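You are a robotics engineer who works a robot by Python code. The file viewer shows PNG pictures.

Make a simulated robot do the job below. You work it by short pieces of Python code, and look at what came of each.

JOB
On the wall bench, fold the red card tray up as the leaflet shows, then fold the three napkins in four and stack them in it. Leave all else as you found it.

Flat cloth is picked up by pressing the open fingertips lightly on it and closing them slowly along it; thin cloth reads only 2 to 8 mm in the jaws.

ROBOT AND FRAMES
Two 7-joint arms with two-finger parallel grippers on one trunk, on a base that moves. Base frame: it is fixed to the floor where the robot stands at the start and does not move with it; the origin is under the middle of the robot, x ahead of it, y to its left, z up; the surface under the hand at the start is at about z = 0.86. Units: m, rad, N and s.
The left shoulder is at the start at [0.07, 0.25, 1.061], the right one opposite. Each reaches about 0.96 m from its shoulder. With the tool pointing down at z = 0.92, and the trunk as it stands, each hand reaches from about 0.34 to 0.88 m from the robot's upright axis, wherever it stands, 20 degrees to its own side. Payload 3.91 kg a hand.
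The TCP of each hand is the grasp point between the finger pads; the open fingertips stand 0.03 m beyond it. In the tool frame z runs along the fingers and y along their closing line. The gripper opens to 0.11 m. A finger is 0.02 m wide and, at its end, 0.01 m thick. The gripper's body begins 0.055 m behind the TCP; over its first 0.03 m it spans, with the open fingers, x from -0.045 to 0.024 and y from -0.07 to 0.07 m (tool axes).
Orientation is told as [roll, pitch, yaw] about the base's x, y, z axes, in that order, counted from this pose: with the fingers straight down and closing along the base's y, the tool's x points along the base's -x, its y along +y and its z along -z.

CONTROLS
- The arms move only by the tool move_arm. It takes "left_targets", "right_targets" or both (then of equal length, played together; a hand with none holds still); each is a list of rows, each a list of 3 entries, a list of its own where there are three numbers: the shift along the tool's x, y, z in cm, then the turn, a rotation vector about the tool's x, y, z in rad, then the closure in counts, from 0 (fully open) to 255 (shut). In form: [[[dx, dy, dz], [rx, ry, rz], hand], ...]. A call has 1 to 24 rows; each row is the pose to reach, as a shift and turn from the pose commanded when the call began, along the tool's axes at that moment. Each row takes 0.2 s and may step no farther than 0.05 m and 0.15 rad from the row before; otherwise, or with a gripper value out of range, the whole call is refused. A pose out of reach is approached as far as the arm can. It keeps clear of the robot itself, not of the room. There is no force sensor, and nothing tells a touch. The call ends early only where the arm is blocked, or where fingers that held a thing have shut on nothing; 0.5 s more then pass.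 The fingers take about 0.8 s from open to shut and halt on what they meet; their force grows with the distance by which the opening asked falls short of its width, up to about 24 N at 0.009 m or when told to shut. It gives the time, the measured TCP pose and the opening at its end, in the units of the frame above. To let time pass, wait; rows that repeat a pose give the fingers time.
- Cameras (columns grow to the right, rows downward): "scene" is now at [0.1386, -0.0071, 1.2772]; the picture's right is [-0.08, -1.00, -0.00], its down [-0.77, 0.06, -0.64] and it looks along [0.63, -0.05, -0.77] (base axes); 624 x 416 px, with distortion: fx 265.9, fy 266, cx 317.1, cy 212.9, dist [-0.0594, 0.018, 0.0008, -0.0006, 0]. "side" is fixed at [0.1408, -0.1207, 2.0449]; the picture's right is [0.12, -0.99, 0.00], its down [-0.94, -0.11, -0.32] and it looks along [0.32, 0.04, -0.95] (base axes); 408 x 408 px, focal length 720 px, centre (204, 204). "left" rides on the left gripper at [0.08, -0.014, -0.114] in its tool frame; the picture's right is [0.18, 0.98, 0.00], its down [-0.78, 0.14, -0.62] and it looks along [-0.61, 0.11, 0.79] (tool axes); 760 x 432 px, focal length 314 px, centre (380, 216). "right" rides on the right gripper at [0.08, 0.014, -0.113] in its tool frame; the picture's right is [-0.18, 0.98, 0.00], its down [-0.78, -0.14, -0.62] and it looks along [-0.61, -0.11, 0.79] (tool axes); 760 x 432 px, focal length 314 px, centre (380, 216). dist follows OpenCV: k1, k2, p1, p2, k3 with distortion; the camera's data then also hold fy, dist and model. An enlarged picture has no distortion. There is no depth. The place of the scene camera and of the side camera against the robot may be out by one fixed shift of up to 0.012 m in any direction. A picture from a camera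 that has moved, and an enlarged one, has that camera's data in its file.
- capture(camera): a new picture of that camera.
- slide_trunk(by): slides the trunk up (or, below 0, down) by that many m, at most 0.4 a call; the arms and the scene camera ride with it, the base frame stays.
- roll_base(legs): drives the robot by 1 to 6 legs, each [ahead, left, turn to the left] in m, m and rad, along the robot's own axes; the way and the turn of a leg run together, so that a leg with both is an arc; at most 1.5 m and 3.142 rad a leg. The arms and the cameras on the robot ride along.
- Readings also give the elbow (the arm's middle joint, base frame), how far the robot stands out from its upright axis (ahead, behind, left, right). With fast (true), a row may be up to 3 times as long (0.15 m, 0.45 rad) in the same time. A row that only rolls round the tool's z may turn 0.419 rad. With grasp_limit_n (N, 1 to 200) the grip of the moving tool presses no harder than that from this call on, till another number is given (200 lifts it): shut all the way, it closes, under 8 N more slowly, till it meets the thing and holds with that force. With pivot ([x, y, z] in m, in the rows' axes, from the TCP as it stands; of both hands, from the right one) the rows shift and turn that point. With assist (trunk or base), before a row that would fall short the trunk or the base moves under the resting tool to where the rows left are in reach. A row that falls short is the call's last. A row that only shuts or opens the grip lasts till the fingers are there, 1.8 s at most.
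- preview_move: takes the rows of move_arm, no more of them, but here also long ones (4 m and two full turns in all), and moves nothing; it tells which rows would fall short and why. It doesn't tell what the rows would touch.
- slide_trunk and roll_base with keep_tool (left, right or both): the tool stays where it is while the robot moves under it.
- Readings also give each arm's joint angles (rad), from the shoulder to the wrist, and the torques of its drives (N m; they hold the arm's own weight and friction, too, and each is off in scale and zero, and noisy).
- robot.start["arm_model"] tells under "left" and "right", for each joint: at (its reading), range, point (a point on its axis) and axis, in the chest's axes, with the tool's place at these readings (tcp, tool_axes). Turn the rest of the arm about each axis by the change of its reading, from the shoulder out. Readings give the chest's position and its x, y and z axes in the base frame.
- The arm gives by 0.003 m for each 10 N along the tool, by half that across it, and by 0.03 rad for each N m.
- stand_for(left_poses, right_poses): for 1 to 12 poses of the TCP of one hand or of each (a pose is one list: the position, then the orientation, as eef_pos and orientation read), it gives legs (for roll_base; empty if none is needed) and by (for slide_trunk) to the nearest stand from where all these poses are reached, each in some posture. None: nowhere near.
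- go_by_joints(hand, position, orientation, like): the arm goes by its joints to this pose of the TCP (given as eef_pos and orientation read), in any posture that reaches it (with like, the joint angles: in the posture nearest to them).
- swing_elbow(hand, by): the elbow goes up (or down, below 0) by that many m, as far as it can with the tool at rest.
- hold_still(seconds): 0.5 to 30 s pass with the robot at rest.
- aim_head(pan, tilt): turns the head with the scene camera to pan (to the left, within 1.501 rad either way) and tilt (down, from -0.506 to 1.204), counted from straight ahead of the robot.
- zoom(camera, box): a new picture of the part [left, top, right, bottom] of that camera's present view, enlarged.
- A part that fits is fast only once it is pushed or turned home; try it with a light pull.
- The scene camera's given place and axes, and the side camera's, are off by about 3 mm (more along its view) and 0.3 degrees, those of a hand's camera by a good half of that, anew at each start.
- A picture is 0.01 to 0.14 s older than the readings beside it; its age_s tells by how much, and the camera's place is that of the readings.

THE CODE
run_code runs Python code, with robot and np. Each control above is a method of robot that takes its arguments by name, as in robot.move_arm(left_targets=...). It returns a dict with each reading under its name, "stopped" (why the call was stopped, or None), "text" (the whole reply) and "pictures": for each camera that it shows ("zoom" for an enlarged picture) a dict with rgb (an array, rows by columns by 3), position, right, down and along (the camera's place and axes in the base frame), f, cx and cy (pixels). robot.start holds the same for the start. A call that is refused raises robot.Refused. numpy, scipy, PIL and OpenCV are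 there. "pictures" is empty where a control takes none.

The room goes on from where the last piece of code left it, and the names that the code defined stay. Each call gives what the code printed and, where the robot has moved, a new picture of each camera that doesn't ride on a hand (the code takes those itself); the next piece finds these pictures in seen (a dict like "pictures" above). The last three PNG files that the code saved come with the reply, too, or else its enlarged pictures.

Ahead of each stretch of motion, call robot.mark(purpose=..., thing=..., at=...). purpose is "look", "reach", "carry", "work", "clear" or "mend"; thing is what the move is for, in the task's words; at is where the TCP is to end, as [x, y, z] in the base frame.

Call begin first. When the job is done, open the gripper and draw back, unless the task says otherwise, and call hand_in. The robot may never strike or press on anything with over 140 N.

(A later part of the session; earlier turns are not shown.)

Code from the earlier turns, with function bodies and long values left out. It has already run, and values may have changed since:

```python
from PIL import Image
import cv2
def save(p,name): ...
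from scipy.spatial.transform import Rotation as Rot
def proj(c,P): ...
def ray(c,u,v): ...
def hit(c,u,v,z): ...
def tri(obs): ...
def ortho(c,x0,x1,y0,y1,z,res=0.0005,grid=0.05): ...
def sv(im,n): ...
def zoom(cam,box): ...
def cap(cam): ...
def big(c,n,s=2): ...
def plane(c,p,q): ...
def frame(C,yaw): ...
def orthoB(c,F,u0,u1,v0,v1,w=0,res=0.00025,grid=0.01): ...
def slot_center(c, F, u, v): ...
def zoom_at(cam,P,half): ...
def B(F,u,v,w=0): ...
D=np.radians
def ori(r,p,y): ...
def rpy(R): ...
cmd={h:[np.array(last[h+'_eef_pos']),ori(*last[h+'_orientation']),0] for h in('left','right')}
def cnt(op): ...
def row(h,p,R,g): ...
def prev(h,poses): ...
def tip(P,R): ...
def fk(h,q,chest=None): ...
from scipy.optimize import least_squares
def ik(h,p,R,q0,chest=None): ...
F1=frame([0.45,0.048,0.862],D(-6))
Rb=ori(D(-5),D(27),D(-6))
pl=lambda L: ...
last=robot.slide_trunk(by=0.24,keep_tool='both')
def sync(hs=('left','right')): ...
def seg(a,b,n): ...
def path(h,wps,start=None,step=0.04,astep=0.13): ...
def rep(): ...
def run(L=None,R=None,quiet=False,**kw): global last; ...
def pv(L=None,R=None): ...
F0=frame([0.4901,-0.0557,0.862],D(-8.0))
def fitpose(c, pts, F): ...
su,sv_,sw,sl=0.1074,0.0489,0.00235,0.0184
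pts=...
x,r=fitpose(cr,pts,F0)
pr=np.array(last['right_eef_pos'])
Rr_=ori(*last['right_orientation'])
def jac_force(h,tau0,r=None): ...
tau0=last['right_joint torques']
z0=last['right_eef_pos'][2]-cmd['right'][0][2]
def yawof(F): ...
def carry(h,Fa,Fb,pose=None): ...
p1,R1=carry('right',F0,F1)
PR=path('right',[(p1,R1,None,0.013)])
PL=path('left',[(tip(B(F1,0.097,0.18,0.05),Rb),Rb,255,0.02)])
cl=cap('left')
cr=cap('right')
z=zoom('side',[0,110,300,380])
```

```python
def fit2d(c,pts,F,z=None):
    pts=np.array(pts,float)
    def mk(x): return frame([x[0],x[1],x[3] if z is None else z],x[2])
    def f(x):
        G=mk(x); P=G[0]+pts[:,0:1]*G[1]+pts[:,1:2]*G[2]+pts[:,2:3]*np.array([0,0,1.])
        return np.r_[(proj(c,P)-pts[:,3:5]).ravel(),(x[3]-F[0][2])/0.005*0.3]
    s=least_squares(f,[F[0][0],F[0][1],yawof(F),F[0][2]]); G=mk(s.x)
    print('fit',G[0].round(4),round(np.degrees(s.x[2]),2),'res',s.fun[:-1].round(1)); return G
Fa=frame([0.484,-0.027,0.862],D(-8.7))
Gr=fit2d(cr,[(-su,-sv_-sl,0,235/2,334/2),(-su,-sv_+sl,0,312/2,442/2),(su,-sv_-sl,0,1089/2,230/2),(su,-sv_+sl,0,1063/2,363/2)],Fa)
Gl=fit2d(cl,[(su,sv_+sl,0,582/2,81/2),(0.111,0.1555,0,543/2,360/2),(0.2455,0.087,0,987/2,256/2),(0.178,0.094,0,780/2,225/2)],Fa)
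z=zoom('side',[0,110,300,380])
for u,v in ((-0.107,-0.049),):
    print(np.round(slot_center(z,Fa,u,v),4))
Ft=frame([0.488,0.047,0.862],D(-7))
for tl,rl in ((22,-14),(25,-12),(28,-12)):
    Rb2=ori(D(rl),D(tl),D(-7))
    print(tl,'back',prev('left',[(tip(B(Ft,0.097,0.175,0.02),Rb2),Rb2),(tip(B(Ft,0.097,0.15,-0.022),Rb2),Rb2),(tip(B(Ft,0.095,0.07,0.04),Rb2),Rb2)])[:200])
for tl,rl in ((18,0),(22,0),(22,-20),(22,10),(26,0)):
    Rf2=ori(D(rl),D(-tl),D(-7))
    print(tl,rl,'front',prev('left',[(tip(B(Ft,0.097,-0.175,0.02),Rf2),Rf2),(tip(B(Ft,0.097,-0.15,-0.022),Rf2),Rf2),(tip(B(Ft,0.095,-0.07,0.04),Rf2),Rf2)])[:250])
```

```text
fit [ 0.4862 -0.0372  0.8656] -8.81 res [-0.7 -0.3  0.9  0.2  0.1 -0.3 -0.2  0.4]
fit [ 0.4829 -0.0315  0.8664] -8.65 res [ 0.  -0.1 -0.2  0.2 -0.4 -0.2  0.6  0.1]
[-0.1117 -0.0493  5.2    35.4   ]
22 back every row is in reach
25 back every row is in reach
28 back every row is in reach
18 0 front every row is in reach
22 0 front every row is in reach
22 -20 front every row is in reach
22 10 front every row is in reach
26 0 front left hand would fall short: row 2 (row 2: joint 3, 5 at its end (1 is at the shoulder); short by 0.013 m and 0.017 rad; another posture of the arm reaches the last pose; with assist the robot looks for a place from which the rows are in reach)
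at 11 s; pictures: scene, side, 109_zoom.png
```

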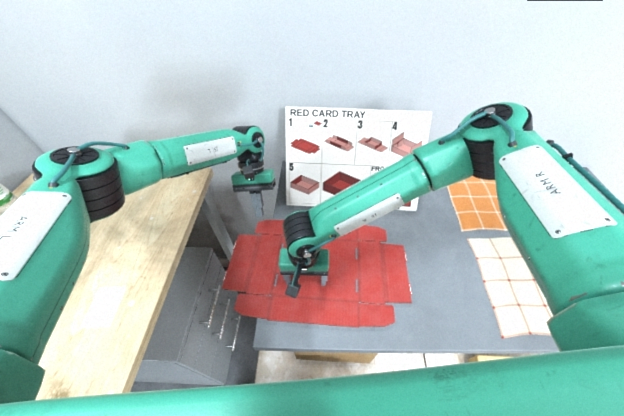

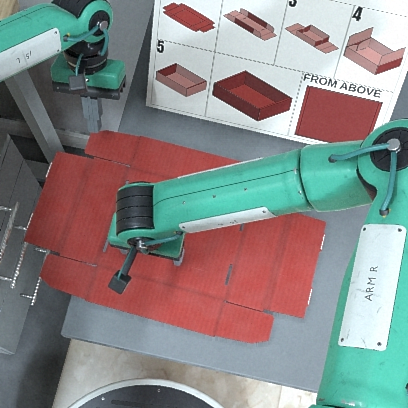

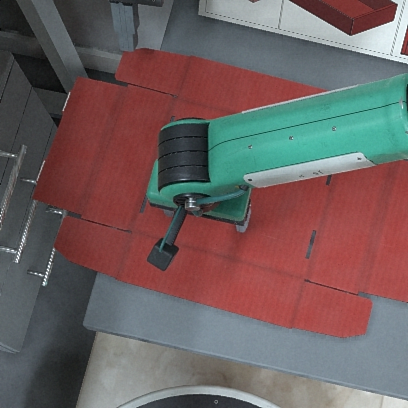

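```python
def toB(F,P): d=np.array(P)-F[0]; return np.array([d@F[1],d@F[2],d[2]])
print('bench edge in blank frame',toB(Gl,hit(cl,671/2,380/2,0.8645)).round(4),toB(Gl,hit(cl,661/2,478/2,0.8645)).round(4))
Rp=ori(D(5),0,yawof(Gr)); print(Rp[:,2])
# outer (right) finger's pad tip edge
def tcp_for(P,R,off): return np.array(P)-R@np.array(off)
offp=[0,-0.04,0.03]
P=path('right',[(cmd['right'][0]+[0.003,-0.01,0.02],None,None,0.025),(tcp_for(B(Gr,-0.225,0,0.022),Rp,offp),Rp,None,0.045),(tcp_for(B(Gr,-0.257,0,0.012),Rp,offp),Rp,None,0.02),(tcp_for(B(Gr,-0.257,0,0.003),Rp,offp),Rp,None,0.005)])
robot.mark(purpose='mend',thing='red card tray',at=list(map(float,P[-1][0])))
run(R=P)
cr=cap('right'); big(cr,'a.png',2)
```

```text
bench edge in blank frame [ 0.154   0.1519 -0.0019] [ 0.158   0.1864 -0.0019]
[ 0.01334989  0.08612725 -0.9961947 ]
["right joints allow a turn about the tool's z of: [4.887, -1.222]"]
left [0.6522 0.1254 0.9403] err mm [-0.7 -1.4  1.7] rpy [-5.3 26.9 -6.2] aerr 0.28 open 0.0
    q [ 1.43  0.28 -1.87  0.97 -1.16  1.56 -2.59] tau [27.5  2.   6.7 -1.   0.6  0.3 -0. ]
right [ 0.4517 -0.2536  0.9041] err mm [-0.9  0.8  2.1] rpy [ 5.   0.1 -8.6] aerr 0.25 open 0.08
    q [ 1.55  0.94 -2.15  2.08 -1.88  0.97 -1.78] tau [22.  -0.2  6.7  3.   0.2 -0.   0. ]
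t 14.6 stopped None chest [0.0055, -0.0009, 1.2985]
at 15 s; pictures: scene, side, a.png
```

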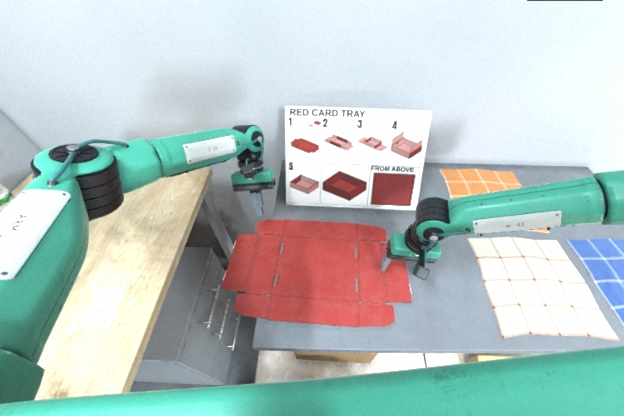

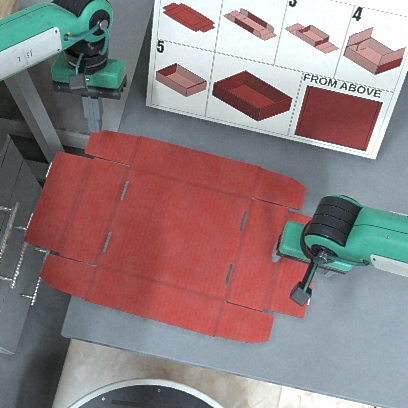

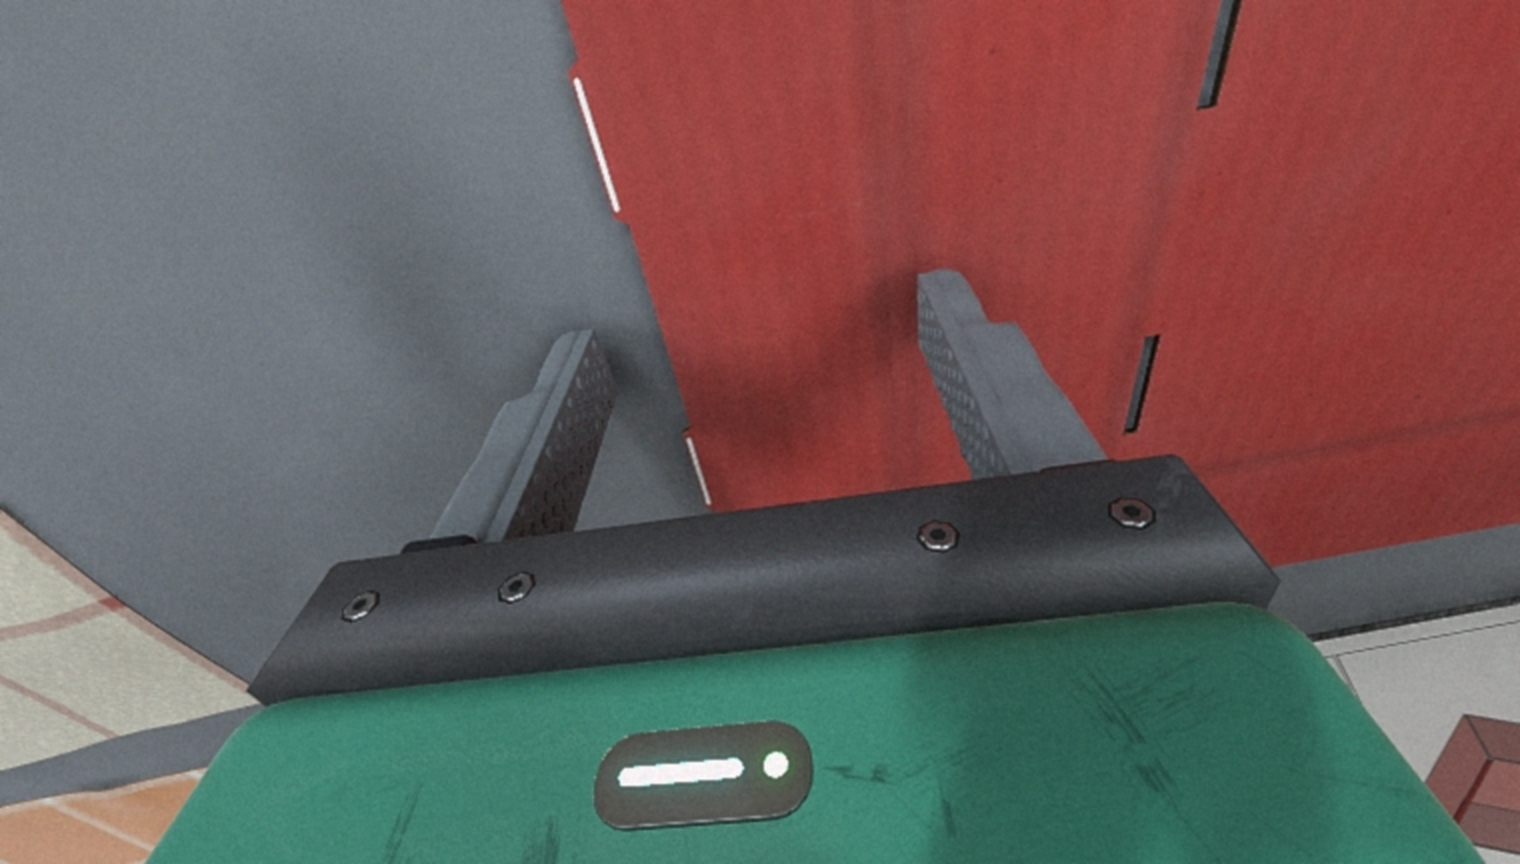

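```python
cmd['right'][0]=cmd['right'][0]+[-0.0008,0.0006,0.0021]; cmd['left'][0]=cmd['left'][0]+[-0.0009,0,0.0015]
tau0=last['right_joint torques']
robot.mark(purpose='work',thing='red card tray',at=list(map(float,cmd['right'][0]+0.095*Gr[1]-[0,0,0.007])))
for dz in (0.0072,0.0015,0.0015):
    run(R=path('right',[(cmd['right'][0]-[0,0,dz]+0.002*Gr[1],None,None,0.004)]),quiet=True)
    e=last['right_eef_pos'][2]-cmd['right'][0][2]; f=jac_force('right',tau0)
    print(cmd['right'][0].round(4),last['right_eef_pos'],round(e*1000,1),f)
    if e>0.0008: break
pad=np.array(last['right_eef_pos'])+Rp@np.array(offp); print(toB(Gr,pad))
if e>0.0008:
    dist=(-0.2455+0.083)-toB(Gr,pad)[0]
    run(R=path('right',[(cmd['right'][0]+dist*Gr[1],None,None,0.012)]))
cr=cap('right'); big(cr,'b.png',2); cl=cap('left'); big(cl,'a.png',2)
```

```text
[ 0.4521 -0.2518  0.8969] [0.4519, -0.2512, 0.8975] 0.6 [-1.4  0.4 -0.1]
[ 0.4524 -0.2498  0.8954] [0.4519, -0.2508, 0.8971] 1.7 [ 0.7  2.5 -4.7]
[-0.25355587 -0.00122586 -0.00191309]
["right joints allow a turn about the tool's z of: [5.411, -1.571]"]
left [0.652  0.1257 0.9403] err mm [-0.  -1.1  0.2] rpy [-5.3 26.9 -6.2] aerr 0.28 open 0.0
    q [ 1.43  0.28 -1.87  0.97 -1.16  1.56 -2.59] tau [28.   2.6  7.8 -0.8  0.5  0.2 -0.2]
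right [ 0.4657 -0.1588  0.897 ] err mm [-0.6  1.1  1.6] rpy [ 4.1  0.  -8.7] aerr 0.94 open 0.0807
    q [ 1.49  0.69 -2.08  2.   -1.9   1.02 -1.58] tau [23.3 -0.6  6.8  3.  -0.2 -0.8 -0. ]
t 17.9 stopped None chest [0.0053, -0.0008, 1.3003]
at 18 s; pictures: scene, side, b.png, a.png
```

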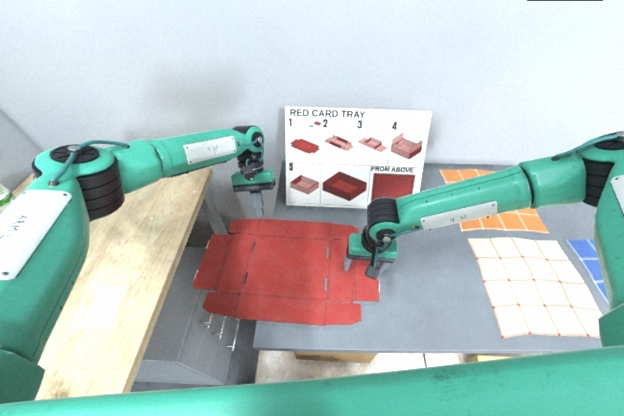

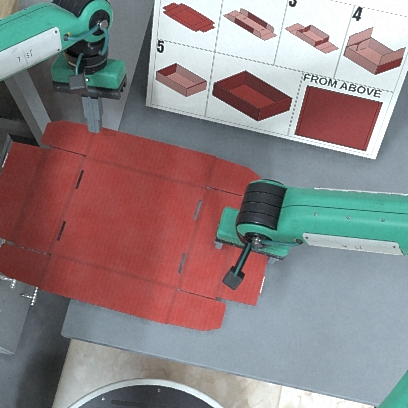

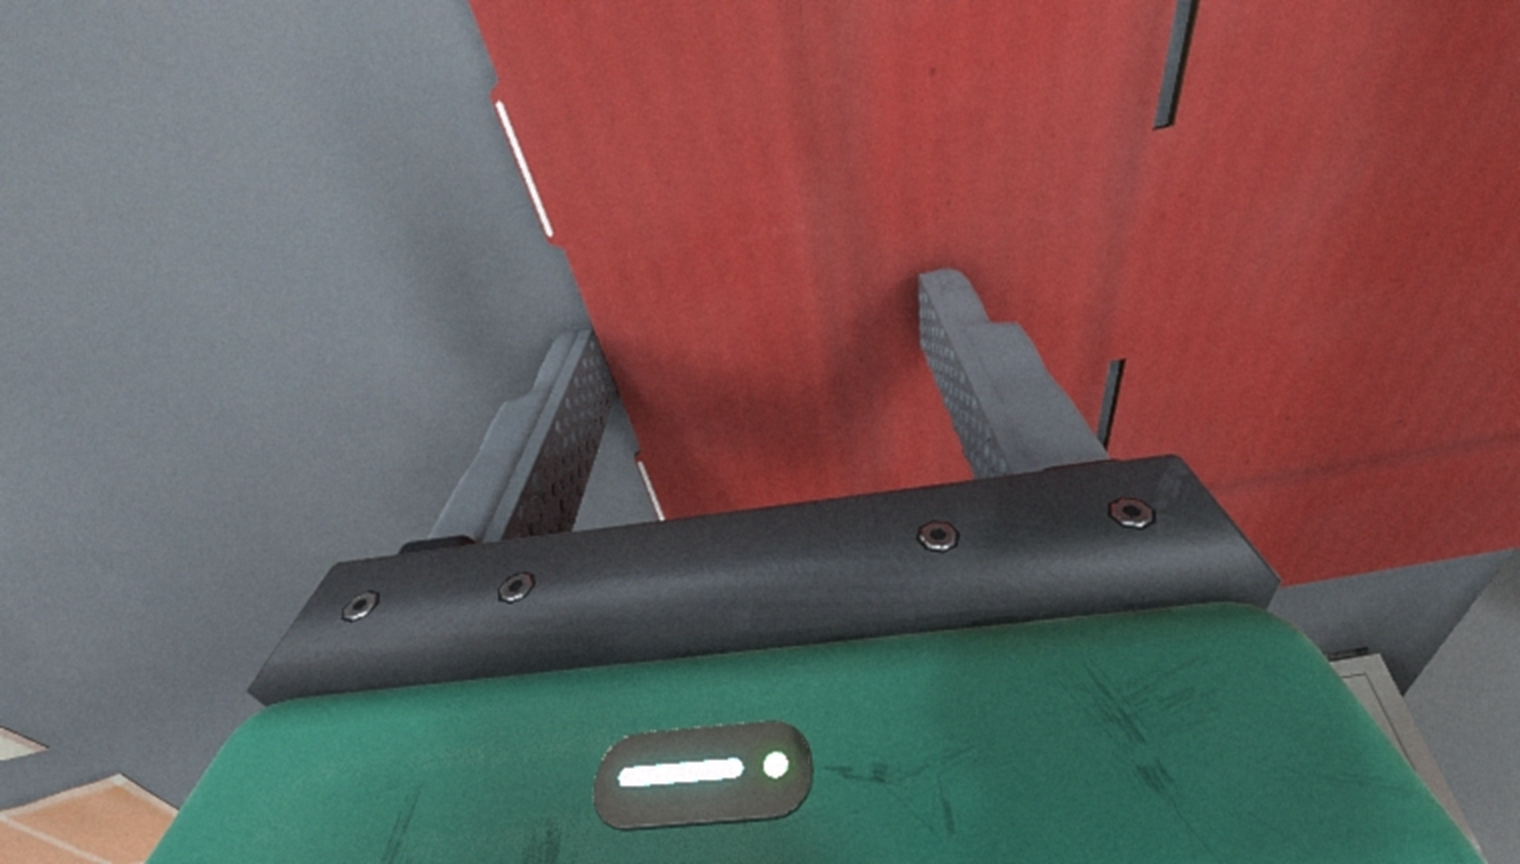

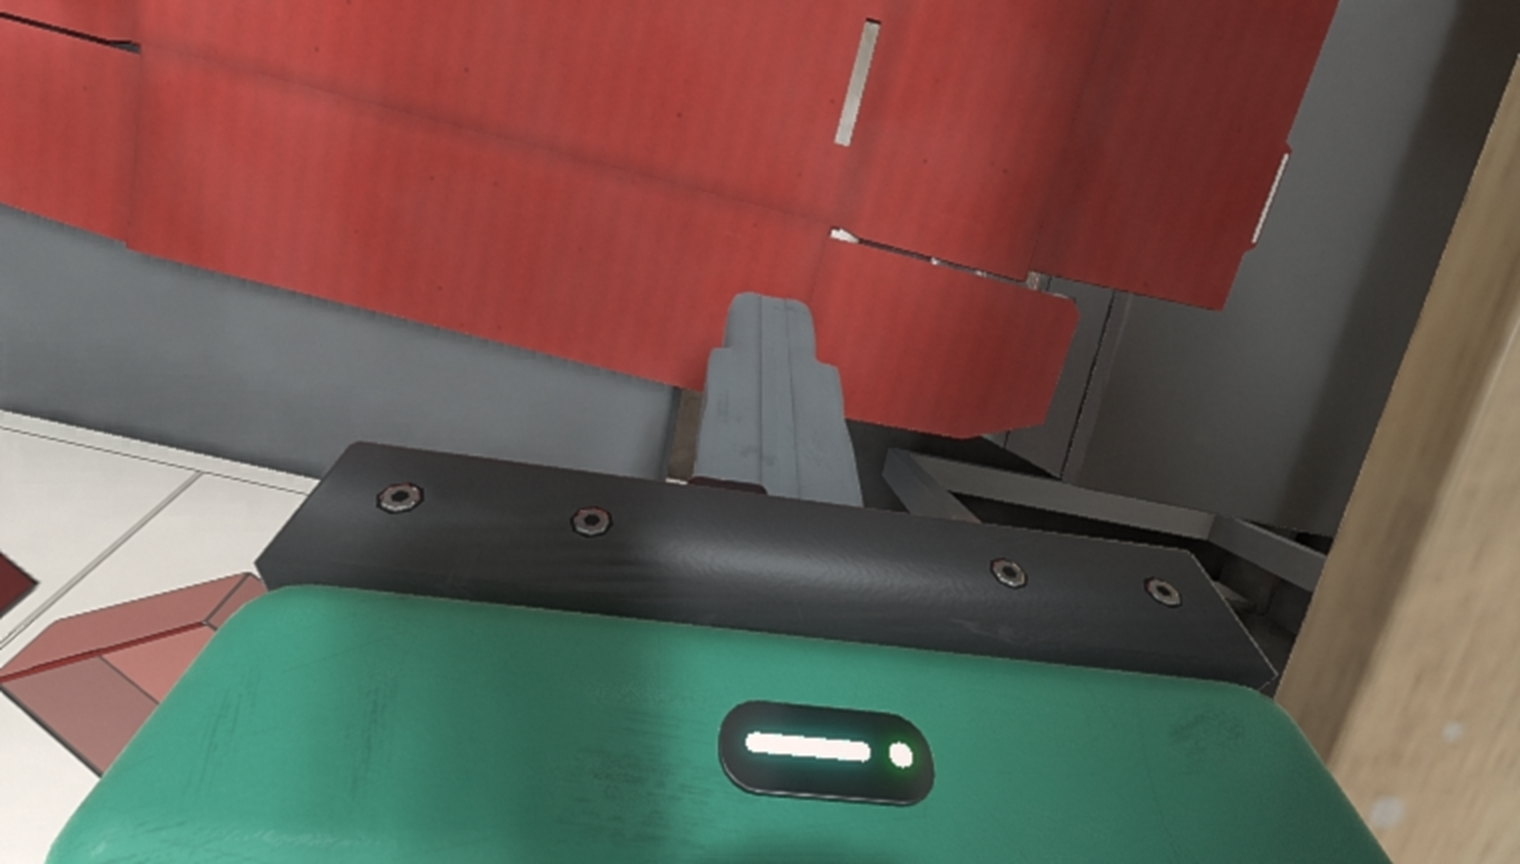

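```python
Fa=frame([0.497,0.05,0.866],D(-8.7))
Gl=fit2d(cl,[(su,sv_+sl,0,842/2,145/2),(su,sv_-sl,0,874/2,20/2),(-0.111,0.1555,0,126/2,247/2),(0.2455,0.087,0,1223/2,310/2),(-0.111,0.0935,0,139/2,48/2),(0.111,0.0935,0,831/2,233/2)],Fa)
Gr=fit2d(cr,[(-su,-sv_+sl,0,1164/2,128/2),(-su,sv_-sl,0,1118/2,359/2),(-0.247,-0.0635,0,499/2,103/2),(-0.247,-0.0345,0,550/2,234/2),(-0.247,0.0345,0,641/2,462/2)],Fa)
print('bench edge',toB(Gl,hit(cl,675/2,388/2,0.8645)).round(4),toB(Gl,hit(cl,666/2,478/2,0.8645)).round(4))
Gr=frame([Gr[0][0],Gr[0][1],0.8662],yawof(Gl))
Rv=ori(0,0,yawof(Gr))
P=path('right',[(cmd['right'][0]-0.004*Gr[1],None,None),(cmd['right'][0]-0.003*Gr[1]+[0,0,0.018],None,None),(tip(B(Gr,-0.06,0,0.016),Rv),Rv,None,0.035),(tip(B(Gr,-0.05,0,0.004),Rv),Rv,None,0.01),(tip(B(Gr,-0.05,0,-0.004),Rv),Rv,None,0.004)])
robot.mark(purpose='reach',thing='red card tray',at=list(map(float,P[-1][0])))
run(R=P)
cl=cap('left'); big(cl,'a.png',2)
```

```text
fit [0.4929 0.0496 0.8657] -8.85 res [-0.4 -0.6 -0.4  0.1  0.3  0.8  0.7  1.5  0.3 -0.2 -0.4 -1.5]
fit [0.495  0.0453 0.8658] -8.57 res [-0.4 -0.2  0.1  0.2 -0.6 -1.4  1.1  1.9 -0.1 -0.4]
bench edge [ 0.0732  0.1565 -0.0012] [ 0.0772  0.1883 -0.0012]
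["right joints allow a turn about the tool's z of: [5.061, -1.571]"]
left [0.6514 0.1267 0.9402] err mm [-0.6 -0.1  0.1] rpy [-5.3 26.9 -6.2] aerr 0.28 open 0.0
    q [ 1.43  0.28 -1.87  0.97 -1.16  1.56 -2.59] tau [26.8  2.2  7.1 -1.6  0.5  0.2 -0.1]
right [ 0.4864 -0.0025  0.8961] err mm [-0.9  1.6  3.9] rpy [-0.3 -0.3 -8.7] aerr 0.43 open 0.0803
    q [ 1.45  0.26 -2.    1.75 -1.79  1.15 -1.43] tau [24.6 -1.1  5.2  1.6  0.  -0.4  0. ]
t 20.4 stopped None chest [0.005, 0.0001, 1.2997]
at 20 s; pictures: scene, side, a.png
```

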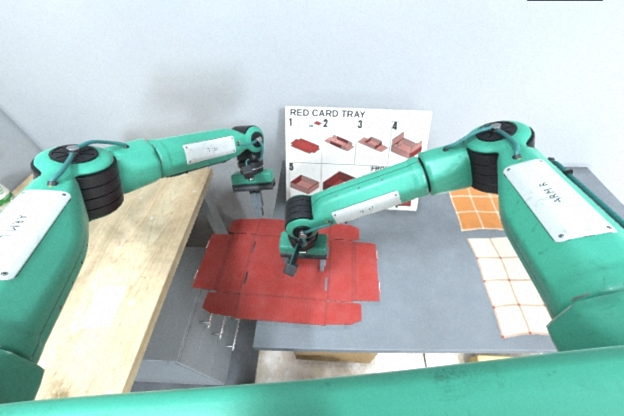

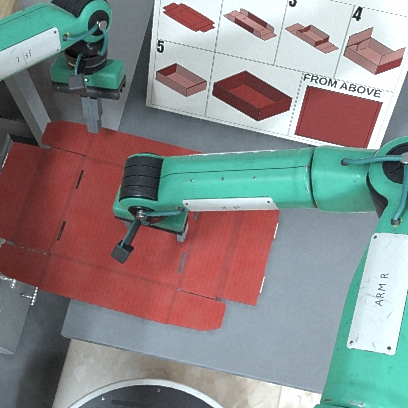

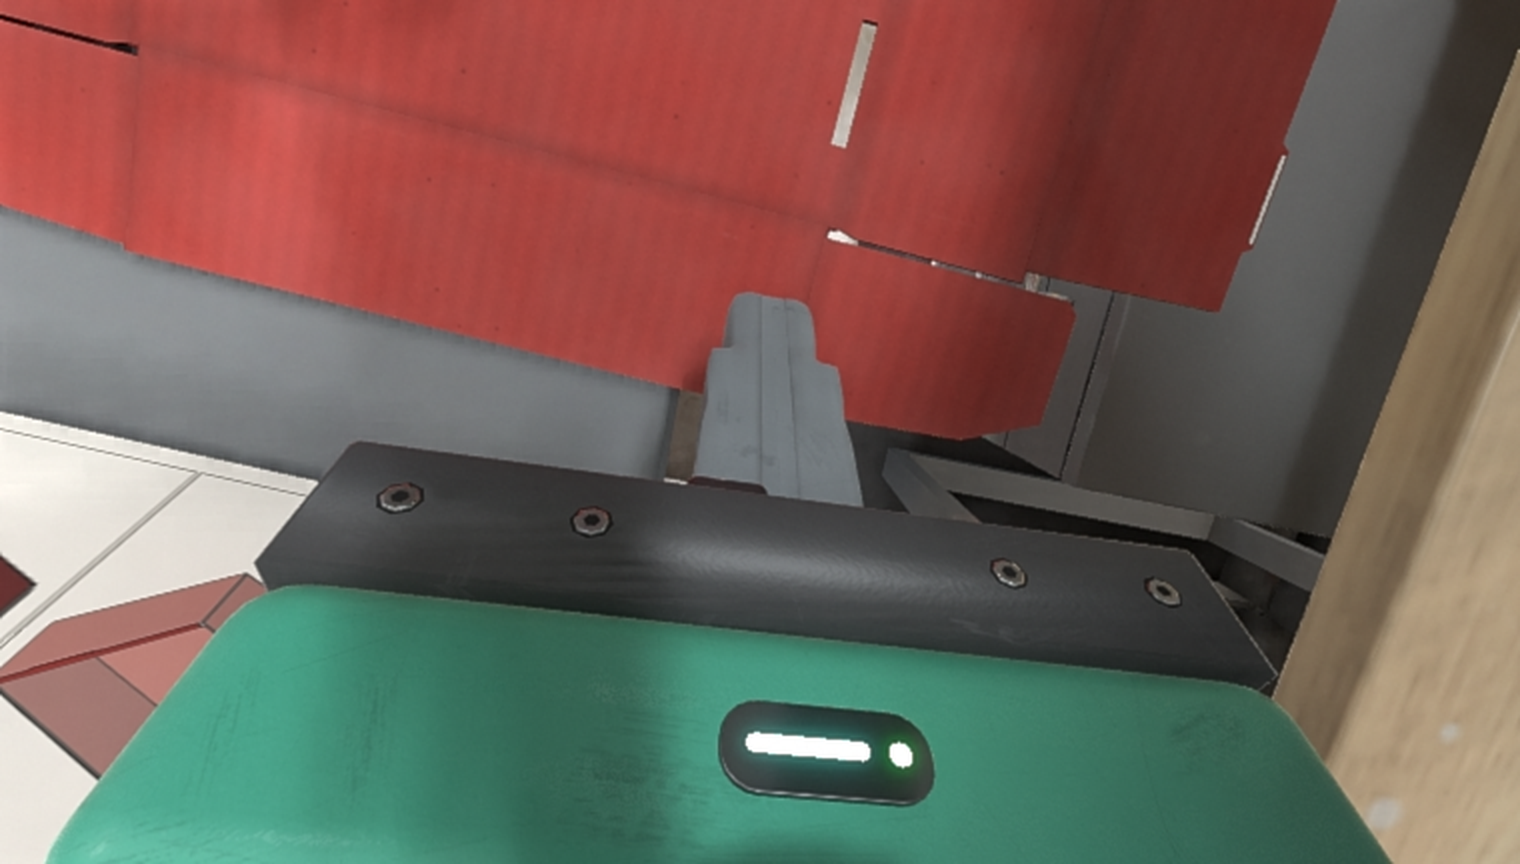

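```python
G=frame([0.4929,0.0496,0.8658],D(-8.8))
def wall_sweep(G,s,Rm,u,ths,d=0.02,r2=0.047):
    """s=+1 far wall, -1 near wall; returns TCPs. Contact face is the tool's x face that looks at the floor."""
    out=[]; zt=Rm[:,2]; xt=Rm[:,0]*s
    par=np.arctan2(-zt[2],-s*(zt@G[2]))
    for th in ths:
        e=np.array([np.cos(th),np.sin(th)]); n=np.array([np.sin(th),-np.cos(th)])
        if th<par:
            q=0.063*e+0.002*n+d*np.array([s*(zt@G[2]),zt[2]])/np.hypot(zt@G[2],zt[2])
        else:
            r=min(r2,0.063-d+(th-par)*0.01); q=r*e+0.002*n
        corner=B(G,u,s*(0.0925+q[0]),q[1])
        out.append(corner-0.009*xt-0.03*zt)
    return out
Rb=ori(D(-12),D(27),yawof(G))
S=wall_sweep(G,1,Rb,0.093,D(np.array([-4,8,20,32,44,56,68,80,92,104,115])))
pre=[tip(B(G,0.096,0.178,0.012),Rb),tip(B(G,0.095,0.170,-0.016),Rb)]
def bodypts(p,Rm):
    return np.array([p+Rm@np.array([x,y,z]) for x in(-0.045,0.024) for y in(-0.07,0.07) for z in(-0.055,-0.12)])
for p in pre+S[:3]:
    b=bodypts(p,Rb); print(toB(G,p+0.03*Rb[:,2]).round(3),b[np.argsort(b[:,1])[:4]].round(3).tolist())
PL=path('left',[(pre[0],Rb,None,0.02),(pre[1],Rb,None,0.012)]+[(p,Rb,None) for p in S])
pv(PL)
```

```text
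[0.096 0.178 0.012] [[0.759, 0.054, 0.944], [0.79, 0.063, 1.001], [0.698, 0.064, 0.976], [0.729, 0.072, 1.032]]
[ 0.095  0.17  -0.016] [[0.751, 0.054, 0.916], [0.782, 0.063, 0.973], [0.69, 0.064, 0.948], [0.721, 0.073, 1.004]]
[ 0.093  0.154 -0.028] [[0.735, 0.055, 0.904], [0.766, 0.064, 0.961], [0.674, 0.064, 0.935], [0.705, 0.073, 0.992]]
[ 0.093  0.154 -0.015] [[0.735, 0.055, 0.917], [0.766, 0.064, 0.974], [0.674, 0.064, 0.949], [0.705, 0.073, 1.005]]
[ 0.093  0.151 -0.002] [[0.732, 0.055, 0.93], [0.763, 0.064, 0.987], [0.672, 0.065, 0.962], [0.702, 0.074, 1.018]]
left 17 every row is in reach
at 20 s; pictures: scene, side
```

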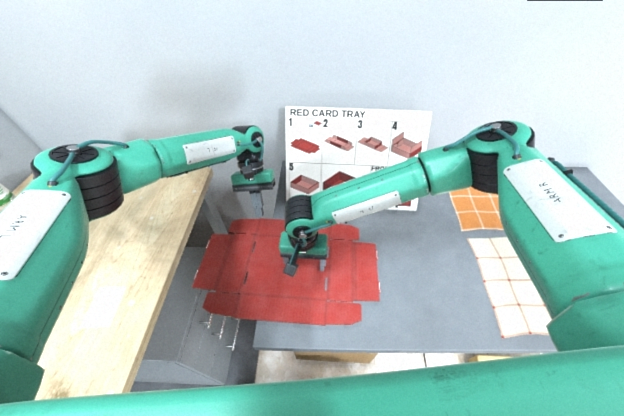

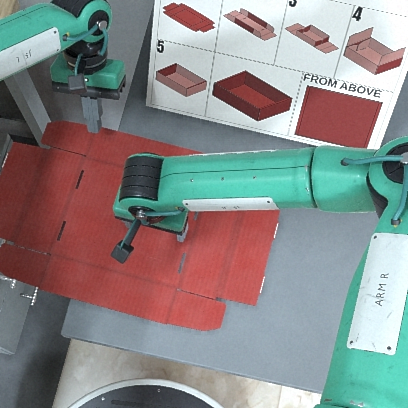

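```python
LA=np.array([0.715,0.053,0.862]); LU=np.array([0.155,-0.021,0.264]); LW=np.array([-0.056,-0.421,0])
a_,b_=np.meshgrid(np.linspace(0,1,60),np.linspace(0,1,80)); LEAF=LA+a_.reshape(-1,1)*LU+b_.reshape(-1,1)*LW
def boxdist(pts,p,Rm,lo,hi):
    q=(pts-p)@Rm; return np.linalg.norm(np.maximum(0,np.maximum(np.array(lo)-q,q-np.array(hi))),axis=1).min()
def handclear(pts,p,Rm):
    return min(boxdist(pts,p,Rm,[-0.045,-0.07,-0.12],[0.024,0.07,-0.055]),boxdist(pts,p,Rm,[-0.055,-0.055,-0.25],[0.055,0.055,-0.12]),boxdist(pts,p,Rm,[0.05,-0.035,-0.16],[0.115,0.035,-0.10]))
for rl,pt,yw in ((-12,27,-8.8),(-20,24,-8.8),(-22,24,-8.8),(-20,22,-8.8),(-25,24,-8.8),(-20,24,0)):
    Rb=ori(D(rl),D(pt),D(yw))
    S=wall_sweep(G,1,Rb,0.092,D(np.array([-4,8,20])))
    pre=[tip(B(G,0.096,0.176,0.012),Rb),tip(B(G,0.093,0.168,-0.014),Rb)]
    print(rl,pt,yw,[round(handclear(LEAF,p,Rb),3) for p in pre+S])
```

```text
-12 27 -8.8 [np.float64(0.01), np.float64(0.005), np.float64(0.006), np.float64(0.012), np.float64(0.021)]
-20 24 -8.8 [np.float64(0.024), np.float64(0.019), np.float64(0.02), np.float64(0.024), np.float64(0.031)]
-22 24 -8.8 [np.float64(0.028), np.float64(0.023), np.float64(0.023), np.float64(0.027), np.float64(0.033)]
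-20 22 -8.8 [np.float64(0.027), np.float64(0.021), np.float64(0.022), np.float64(0.026), np.float64(0.033)]
-25 24 -8.8 [np.float64(0.033), np.float64(0.028), np.float64(0.028), np.float64(0.031), np.float64(0.037)]
-20 24 0 [np.float64(0.035), np.float64(0.031), np.float64(0.032), np.float64(0.034), np.float64(0.038)]
at 20 s; pictures: none, as the robot has not moved
```

```python
Rb=ori(D(-22),D(24),yawof(G))
S=wall_sweep(G,1,Rb,0.091,D(np.array([-2,8,20,32,44,56,68,80,92,104,115])),d=0.018)
pre=[tip(B(G,0.096,0.177,0.014),Rb),tip(B(G,0.093,0.170,-0.014),Rb)]
PL=path('left',[(pre[0],Rb,None,0.02),(pre[1],Rb,None,0.012)]+[(p,Rb,None) for p in S])
pv(PL)
robot.mark(purpose='work',thing='red card tray, far long wall',at=list(map(float,PL[-1][0])))
run(L=PL)
cl=cap('left'); big(cl,'a.png',2); big(zoom('scene',[185,200,395,340]),'b.png')
```

```text
left 17 every row is in reach
["left joints allow a turn about the tool's z of: [0.349, -5.934]"]
left [0.6029 0.137  0.9326] err mm [1.5 0.7 1.6] rpy [-22.   23.8  -8.7] aerr 0.24 open 0.0
    q [ 1.36  0.51 -1.77  1.26 -1.1   1.36 -2.58] tau [21.5  1.9  7.   1.7  1.3  0.7 -0.1]
right [ 0.4851 -0.0013  0.8961] err mm [-2.2  2.8  3.9] rpy [-0.3 -0.1 -8.4] aerr 0.58 open 0.08
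    q [ 1.45  0.26 -2.    1.75 -1.79  1.15 -1.44] tau [25.6  0.7  5.  -0.6 -0.7 -0.1  0.1]
t 24.2 stopped None chest [0.005, 0.0009, 1.2998]
at 24 s; pictures: scene, side, a.png, b.png
```

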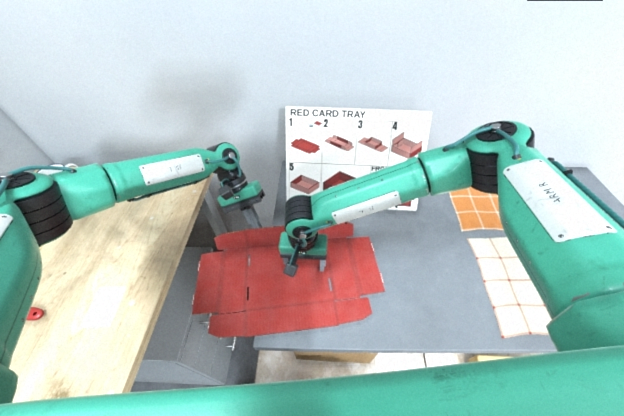

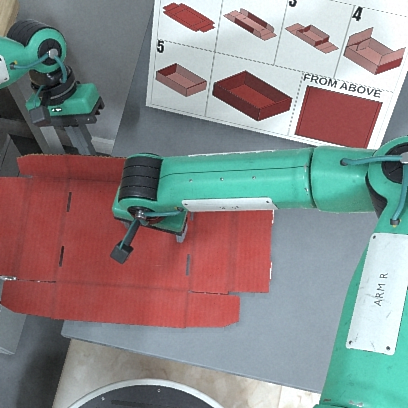

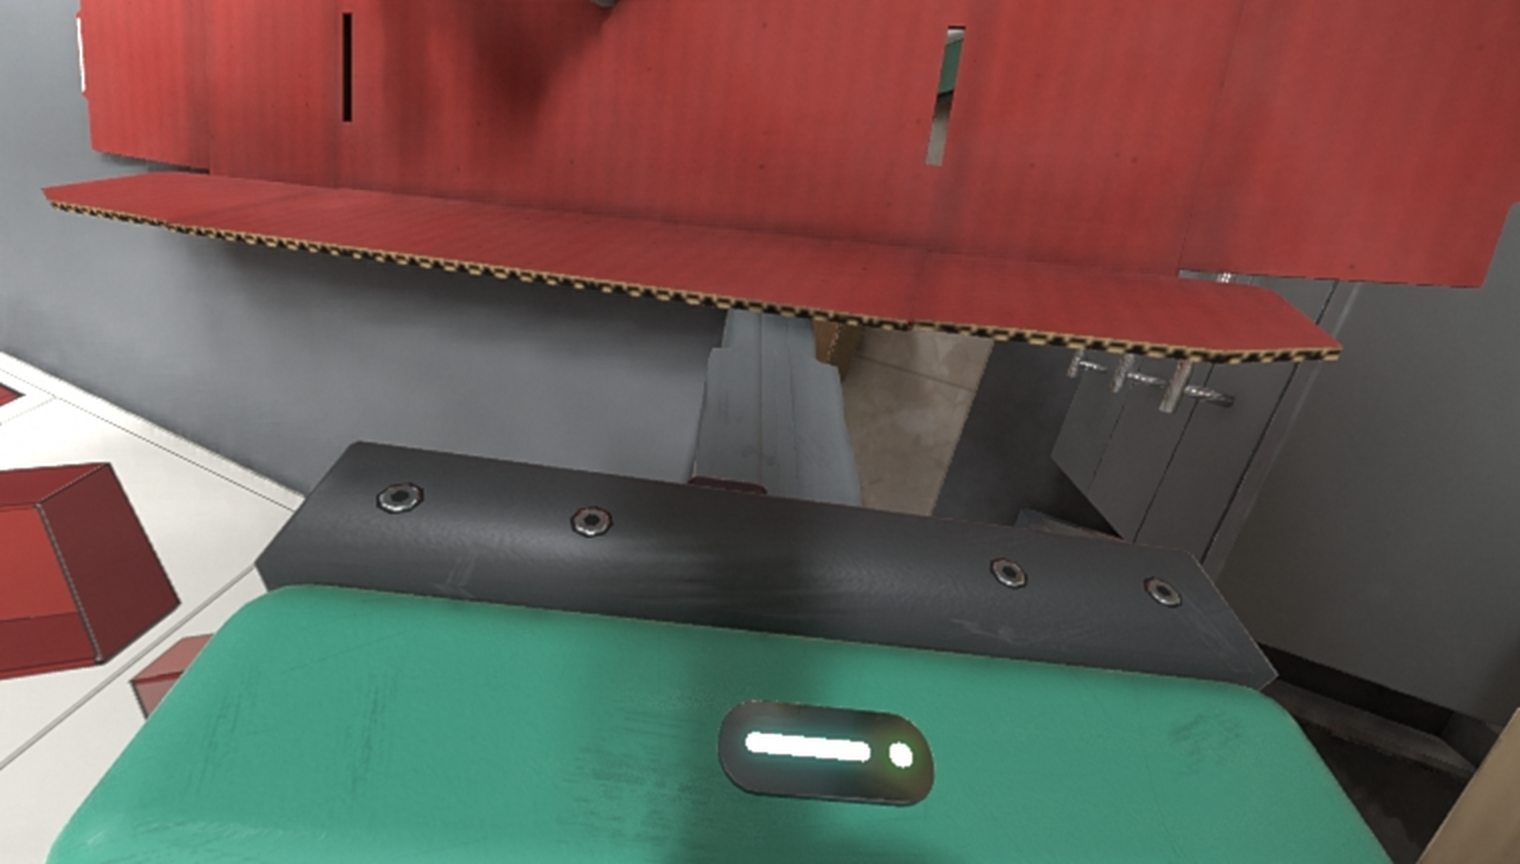

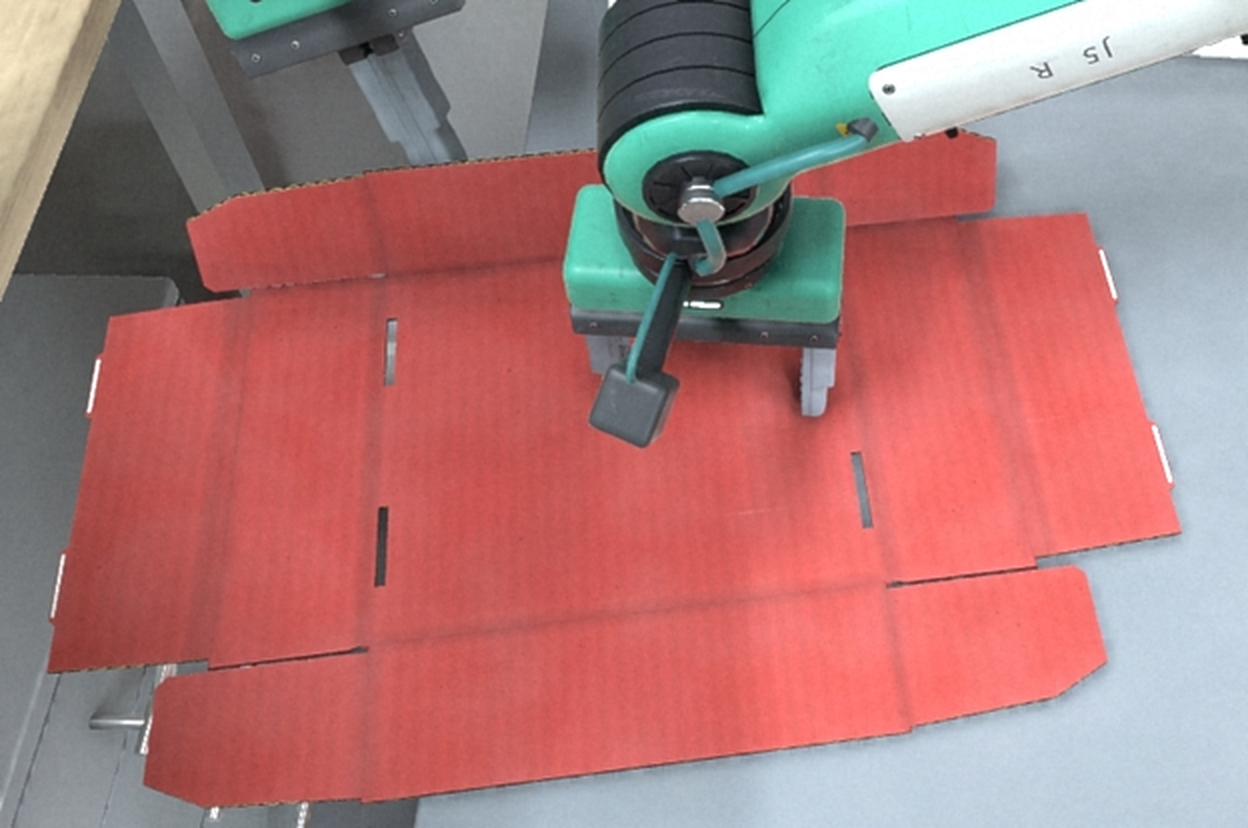

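```python
# model of the blank for overlays
def model(G,wb=0,wf=0,ears=(0,0,0,0),endL=(0,0,0),endR=(0,0,0)):
    """angles in degrees; ears: far-left, near-left, far-right, near-right. returns dict name->polygon (world)"""
    M={}
    W=lambda pts:np.array([B(G,*p) for p in pts])
    M['floor']=W([(0.114,0.0925,0),(-0.114,0.0925,0),(-0.114,-0.0925,0),(0.114,-0.0925,0)])
    for a in(1,-1):
        for b in(1,-1): M['slot%d%d'%(a,b)]=W([(a*su+i*sw,b*sv_+j*sl,0) for i,j in((1,1),(1,-1),(-1,-1),(-1,1))])
    k=0
    for s,th,nm in((1,D(wb),'far'),(-1,D(wf),'near')):
        e=np.array([0,s*np.cos(th),np.sin(th)]); n=np.array([0,-s*np.sin(th),np.cos(th)]); h=np.array([0,s*0.0925,0]); U=np.array([1.,0,0])
        M[nm]=W([h+0.111*U,h+0.111*U+0.063*e,h-0.111*U+0.063*e,h-0.111*U])
        for a in(1,-1):
            ph=D(ears[{(1,1):0,(1,-1):1,(-1,1):2,(-1,-1):3}[(a,s)]]); d=a*U*np.cos(ph)+n*np.sin(ph)
            M['ear%s%s'%(nm,'L' if a>0 else 'R')]=W([h+a*0.111*U+l*d+t*e for l,t in((0,0.003),(0.083,0.003),(0.088,0.007),(0.088,0.0455),(0.064,0.0565),(0,0.061))])
    for a,ang,nm in((1,endL,'L'),(-1,endR,'R')):
        p=np.array([a*0.114,0,0]); t=0; V=np.array([0,1.,0])
        for i,(ln,w0,w1) in enumerate(((0.064,0.094,0.094),(0.0065,0.09,0.09),(0.061,0.09,0.087))):
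            t+=D(ang[i]); e=np.array([a*np.cos(t),0,np.sin(t)]); q=p+ln*e
            M['end%s%d'%(nm,i)]=W([p+w0*V,q+w1*V,q-w1*V,p-w0*V]); p=q
    return M
def overlay(c,M,n,s=2,pts=None):
    im=np.array(Image.fromarray(c['rgb']).resize((c['rgb'].shape[1]*s,c['rgb'].shape[0]*s),Image.LANCZOS))
    for k,P in M.items():
        if ((P-c['position'])@c['along']).min()<0.01: continue
        Q=np.concatenate([np.linspace(P[i],P[(i+1)%len(P)],8) for i in range(len(P))])
        cv2.polylines(im,[np.round(proj(c,Q)*s).astype(np.int32)],True,(0,255,255),1,cv2.LINE_AA)
    sv(im,n)
Fa=frame([0.475,0.055,0.866],D(3))
Gl=fit2d(cl,[(su,sv_+sl,0,934/2,164/2),(su,sv_-sl,0,957/2,26/2),(-su,sv_+sl,0,347/2,121/2),(-su,sv_-sl,0,347/2,13/2),(0.2455,0.087,0,1482/2,287/2),(-0.2455,0.087,0,91/2,150/2),(0.178,0.09,0,1181/2,270/2)],Fa)
def best(fn,c,px,rng):
    e=[np.linalg.norm(proj(c,fn(a))-px) for a in rng]; i=int(np.argmin(e)); return rng[i],round(e[i],1)
print(best(lambda a:model(Gl,wb=a)['far'][1],cl,np.array([912,320])/2,np.arange(30,140,1)))
wb=best(lambda a:model(Gl,wb=a)['far'][1],cl,np.array([912,320])/2,np.arange(30,140,1))[0]
overlay(cl,model(Gl,wb=wb),'a.png'); cr=cap('right'); overlay(cr,model(Gl,wb=wb),'b.png')
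print('L tip',toB(Gl,np.array(last['left_eef_pos'])+0.03*cmd['left'][1][:,2]).round(4),'R',toB(Gl,last['right_eef_pos']).round(4))
```

```text
fit [0.4698 0.0492 0.8648] 2.46 res [-1.1 -0.4 -0.6 -0.2  0.3 -0.2  0.2 -0.3  1.5  0.8  1.   0.3 -1.1 -0.1]
(np.int64(71), np.float64(1.7))
L tip [0.0732 0.1234 0.0424] R [-0.0512  0.0131  0.0313]
at 24 s; pictures: a.png, b.png
```

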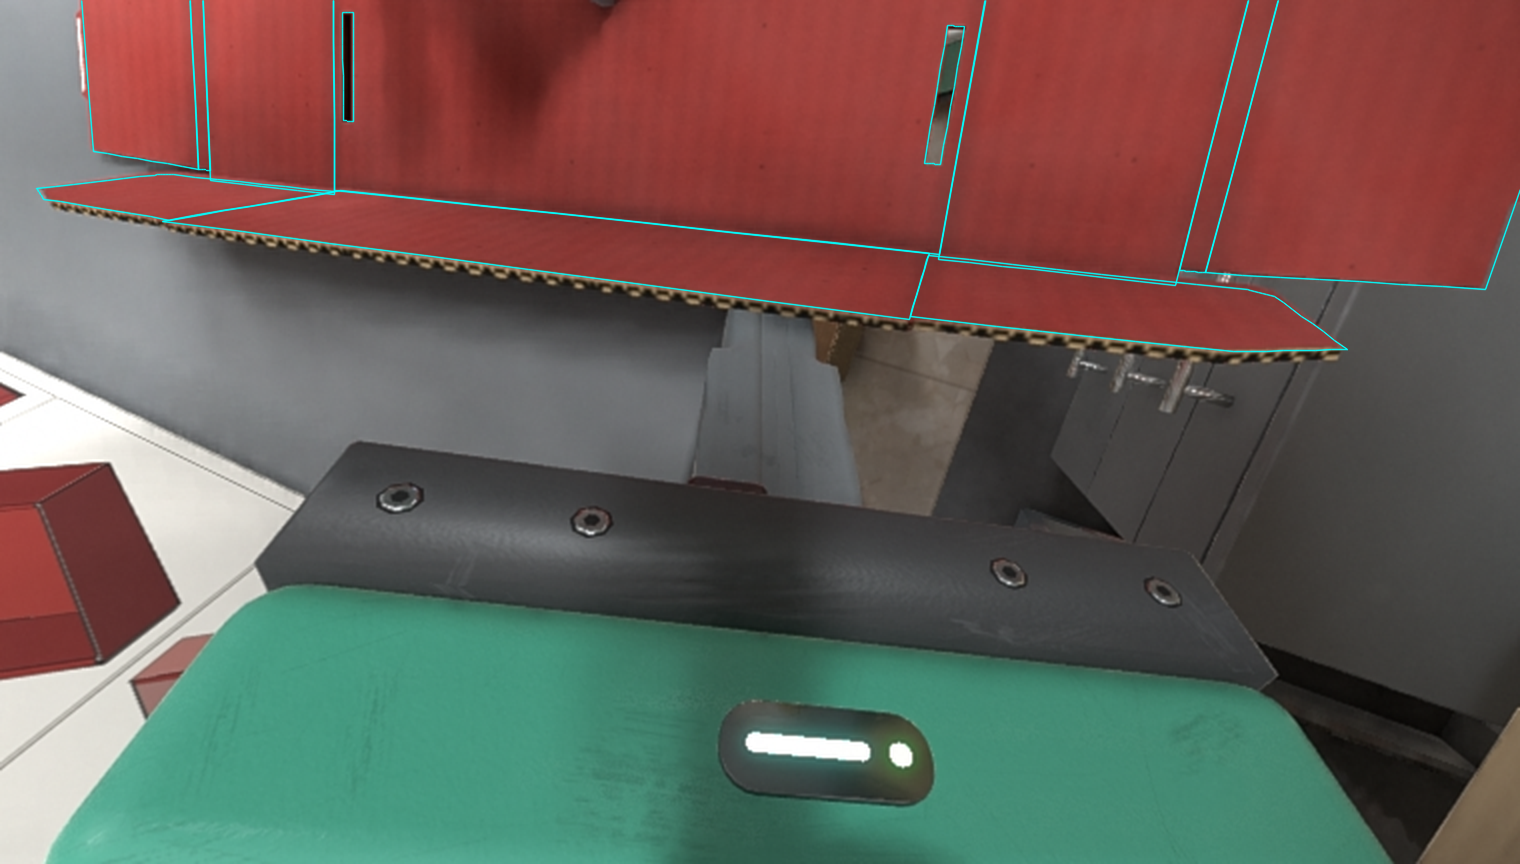

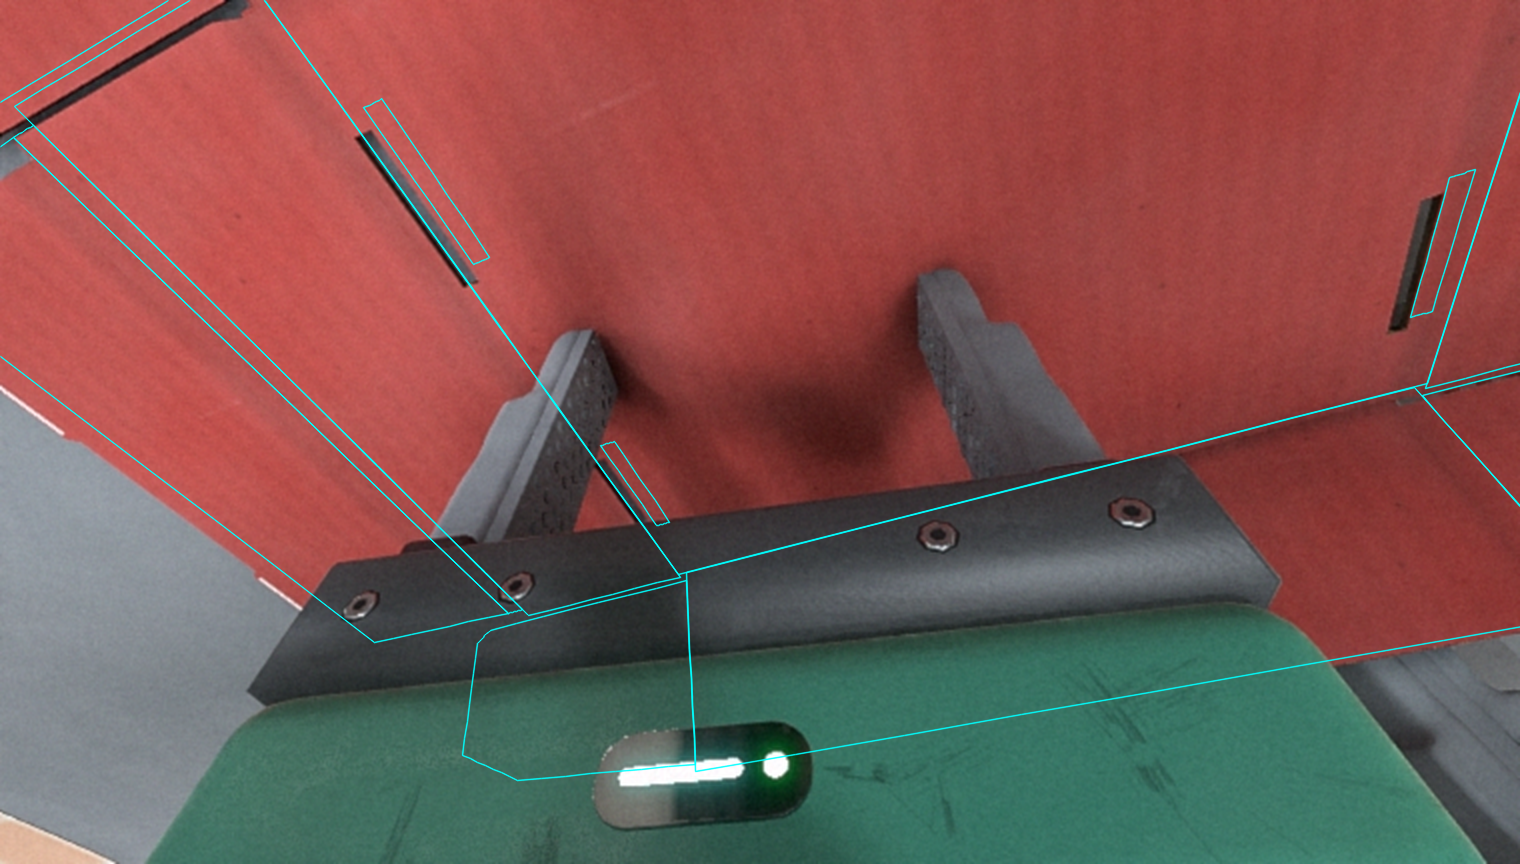

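```python
G=frame([0.4698,0.0492,0.8655],D(2.46))
Rb=ori(D(-20),D(24),yawof(G))
S=wall_sweep(G,1,Rb,0.068,D(np.array([72,80,88,96,104,112,120])),d=0.016,r2=0.051)
PR=path('right',[(cmd['right'][0]-[0,0,0.005],None,None,0.003)])
PL=path('left',[(cmd['left'][0],None,None),(S[0],Rb,None)]+[(p,Rb,None) for p in S[1:]])
robot.mark(purpose='work',thing='red card tray, far long wall',at=list(map(float,PL[-1][0])))
run(L=PL,R=PR)
cl=cap('left'); overlay(cl,model(G,wb=120),'a.png'); cr=cap('right'); big(cr,'b.png')
```

```text
["left joints allow a turn about the tool's z of: [0.698, -5.76]", "right joints allow a turn about the tool's z of: [5.061, -1.571]"]
left [0.555  0.1313 0.934 ] err mm [0.2 0.1 1.2] rpy [-20.3  23.5   2.1] aerr 0.64 open 0.0
    q [ 1.37  0.62 -1.8   1.51 -1.15  1.19 -2.3 ] tau [20.1  3.5  7.2  1.6  1.1  0.4 -0.1]
right [ 0.4851 -0.0013  0.896 ] err mm [-2.2  2.8  8.8] rpy [-0.3 -0.1 -8.4] aerr 0.58 open 0.08
    q [ 1.44  0.26 -2.    1.74 -1.79  1.15 -1.44] tau [21.   1.2  2.5 -2.6 -1.4 -0.5  0.1]
t 26.3 stopped None chest [0.0032, 0.0004, 1.3012]
at 26 s; pictures: scene, side, a.png, b.png
```

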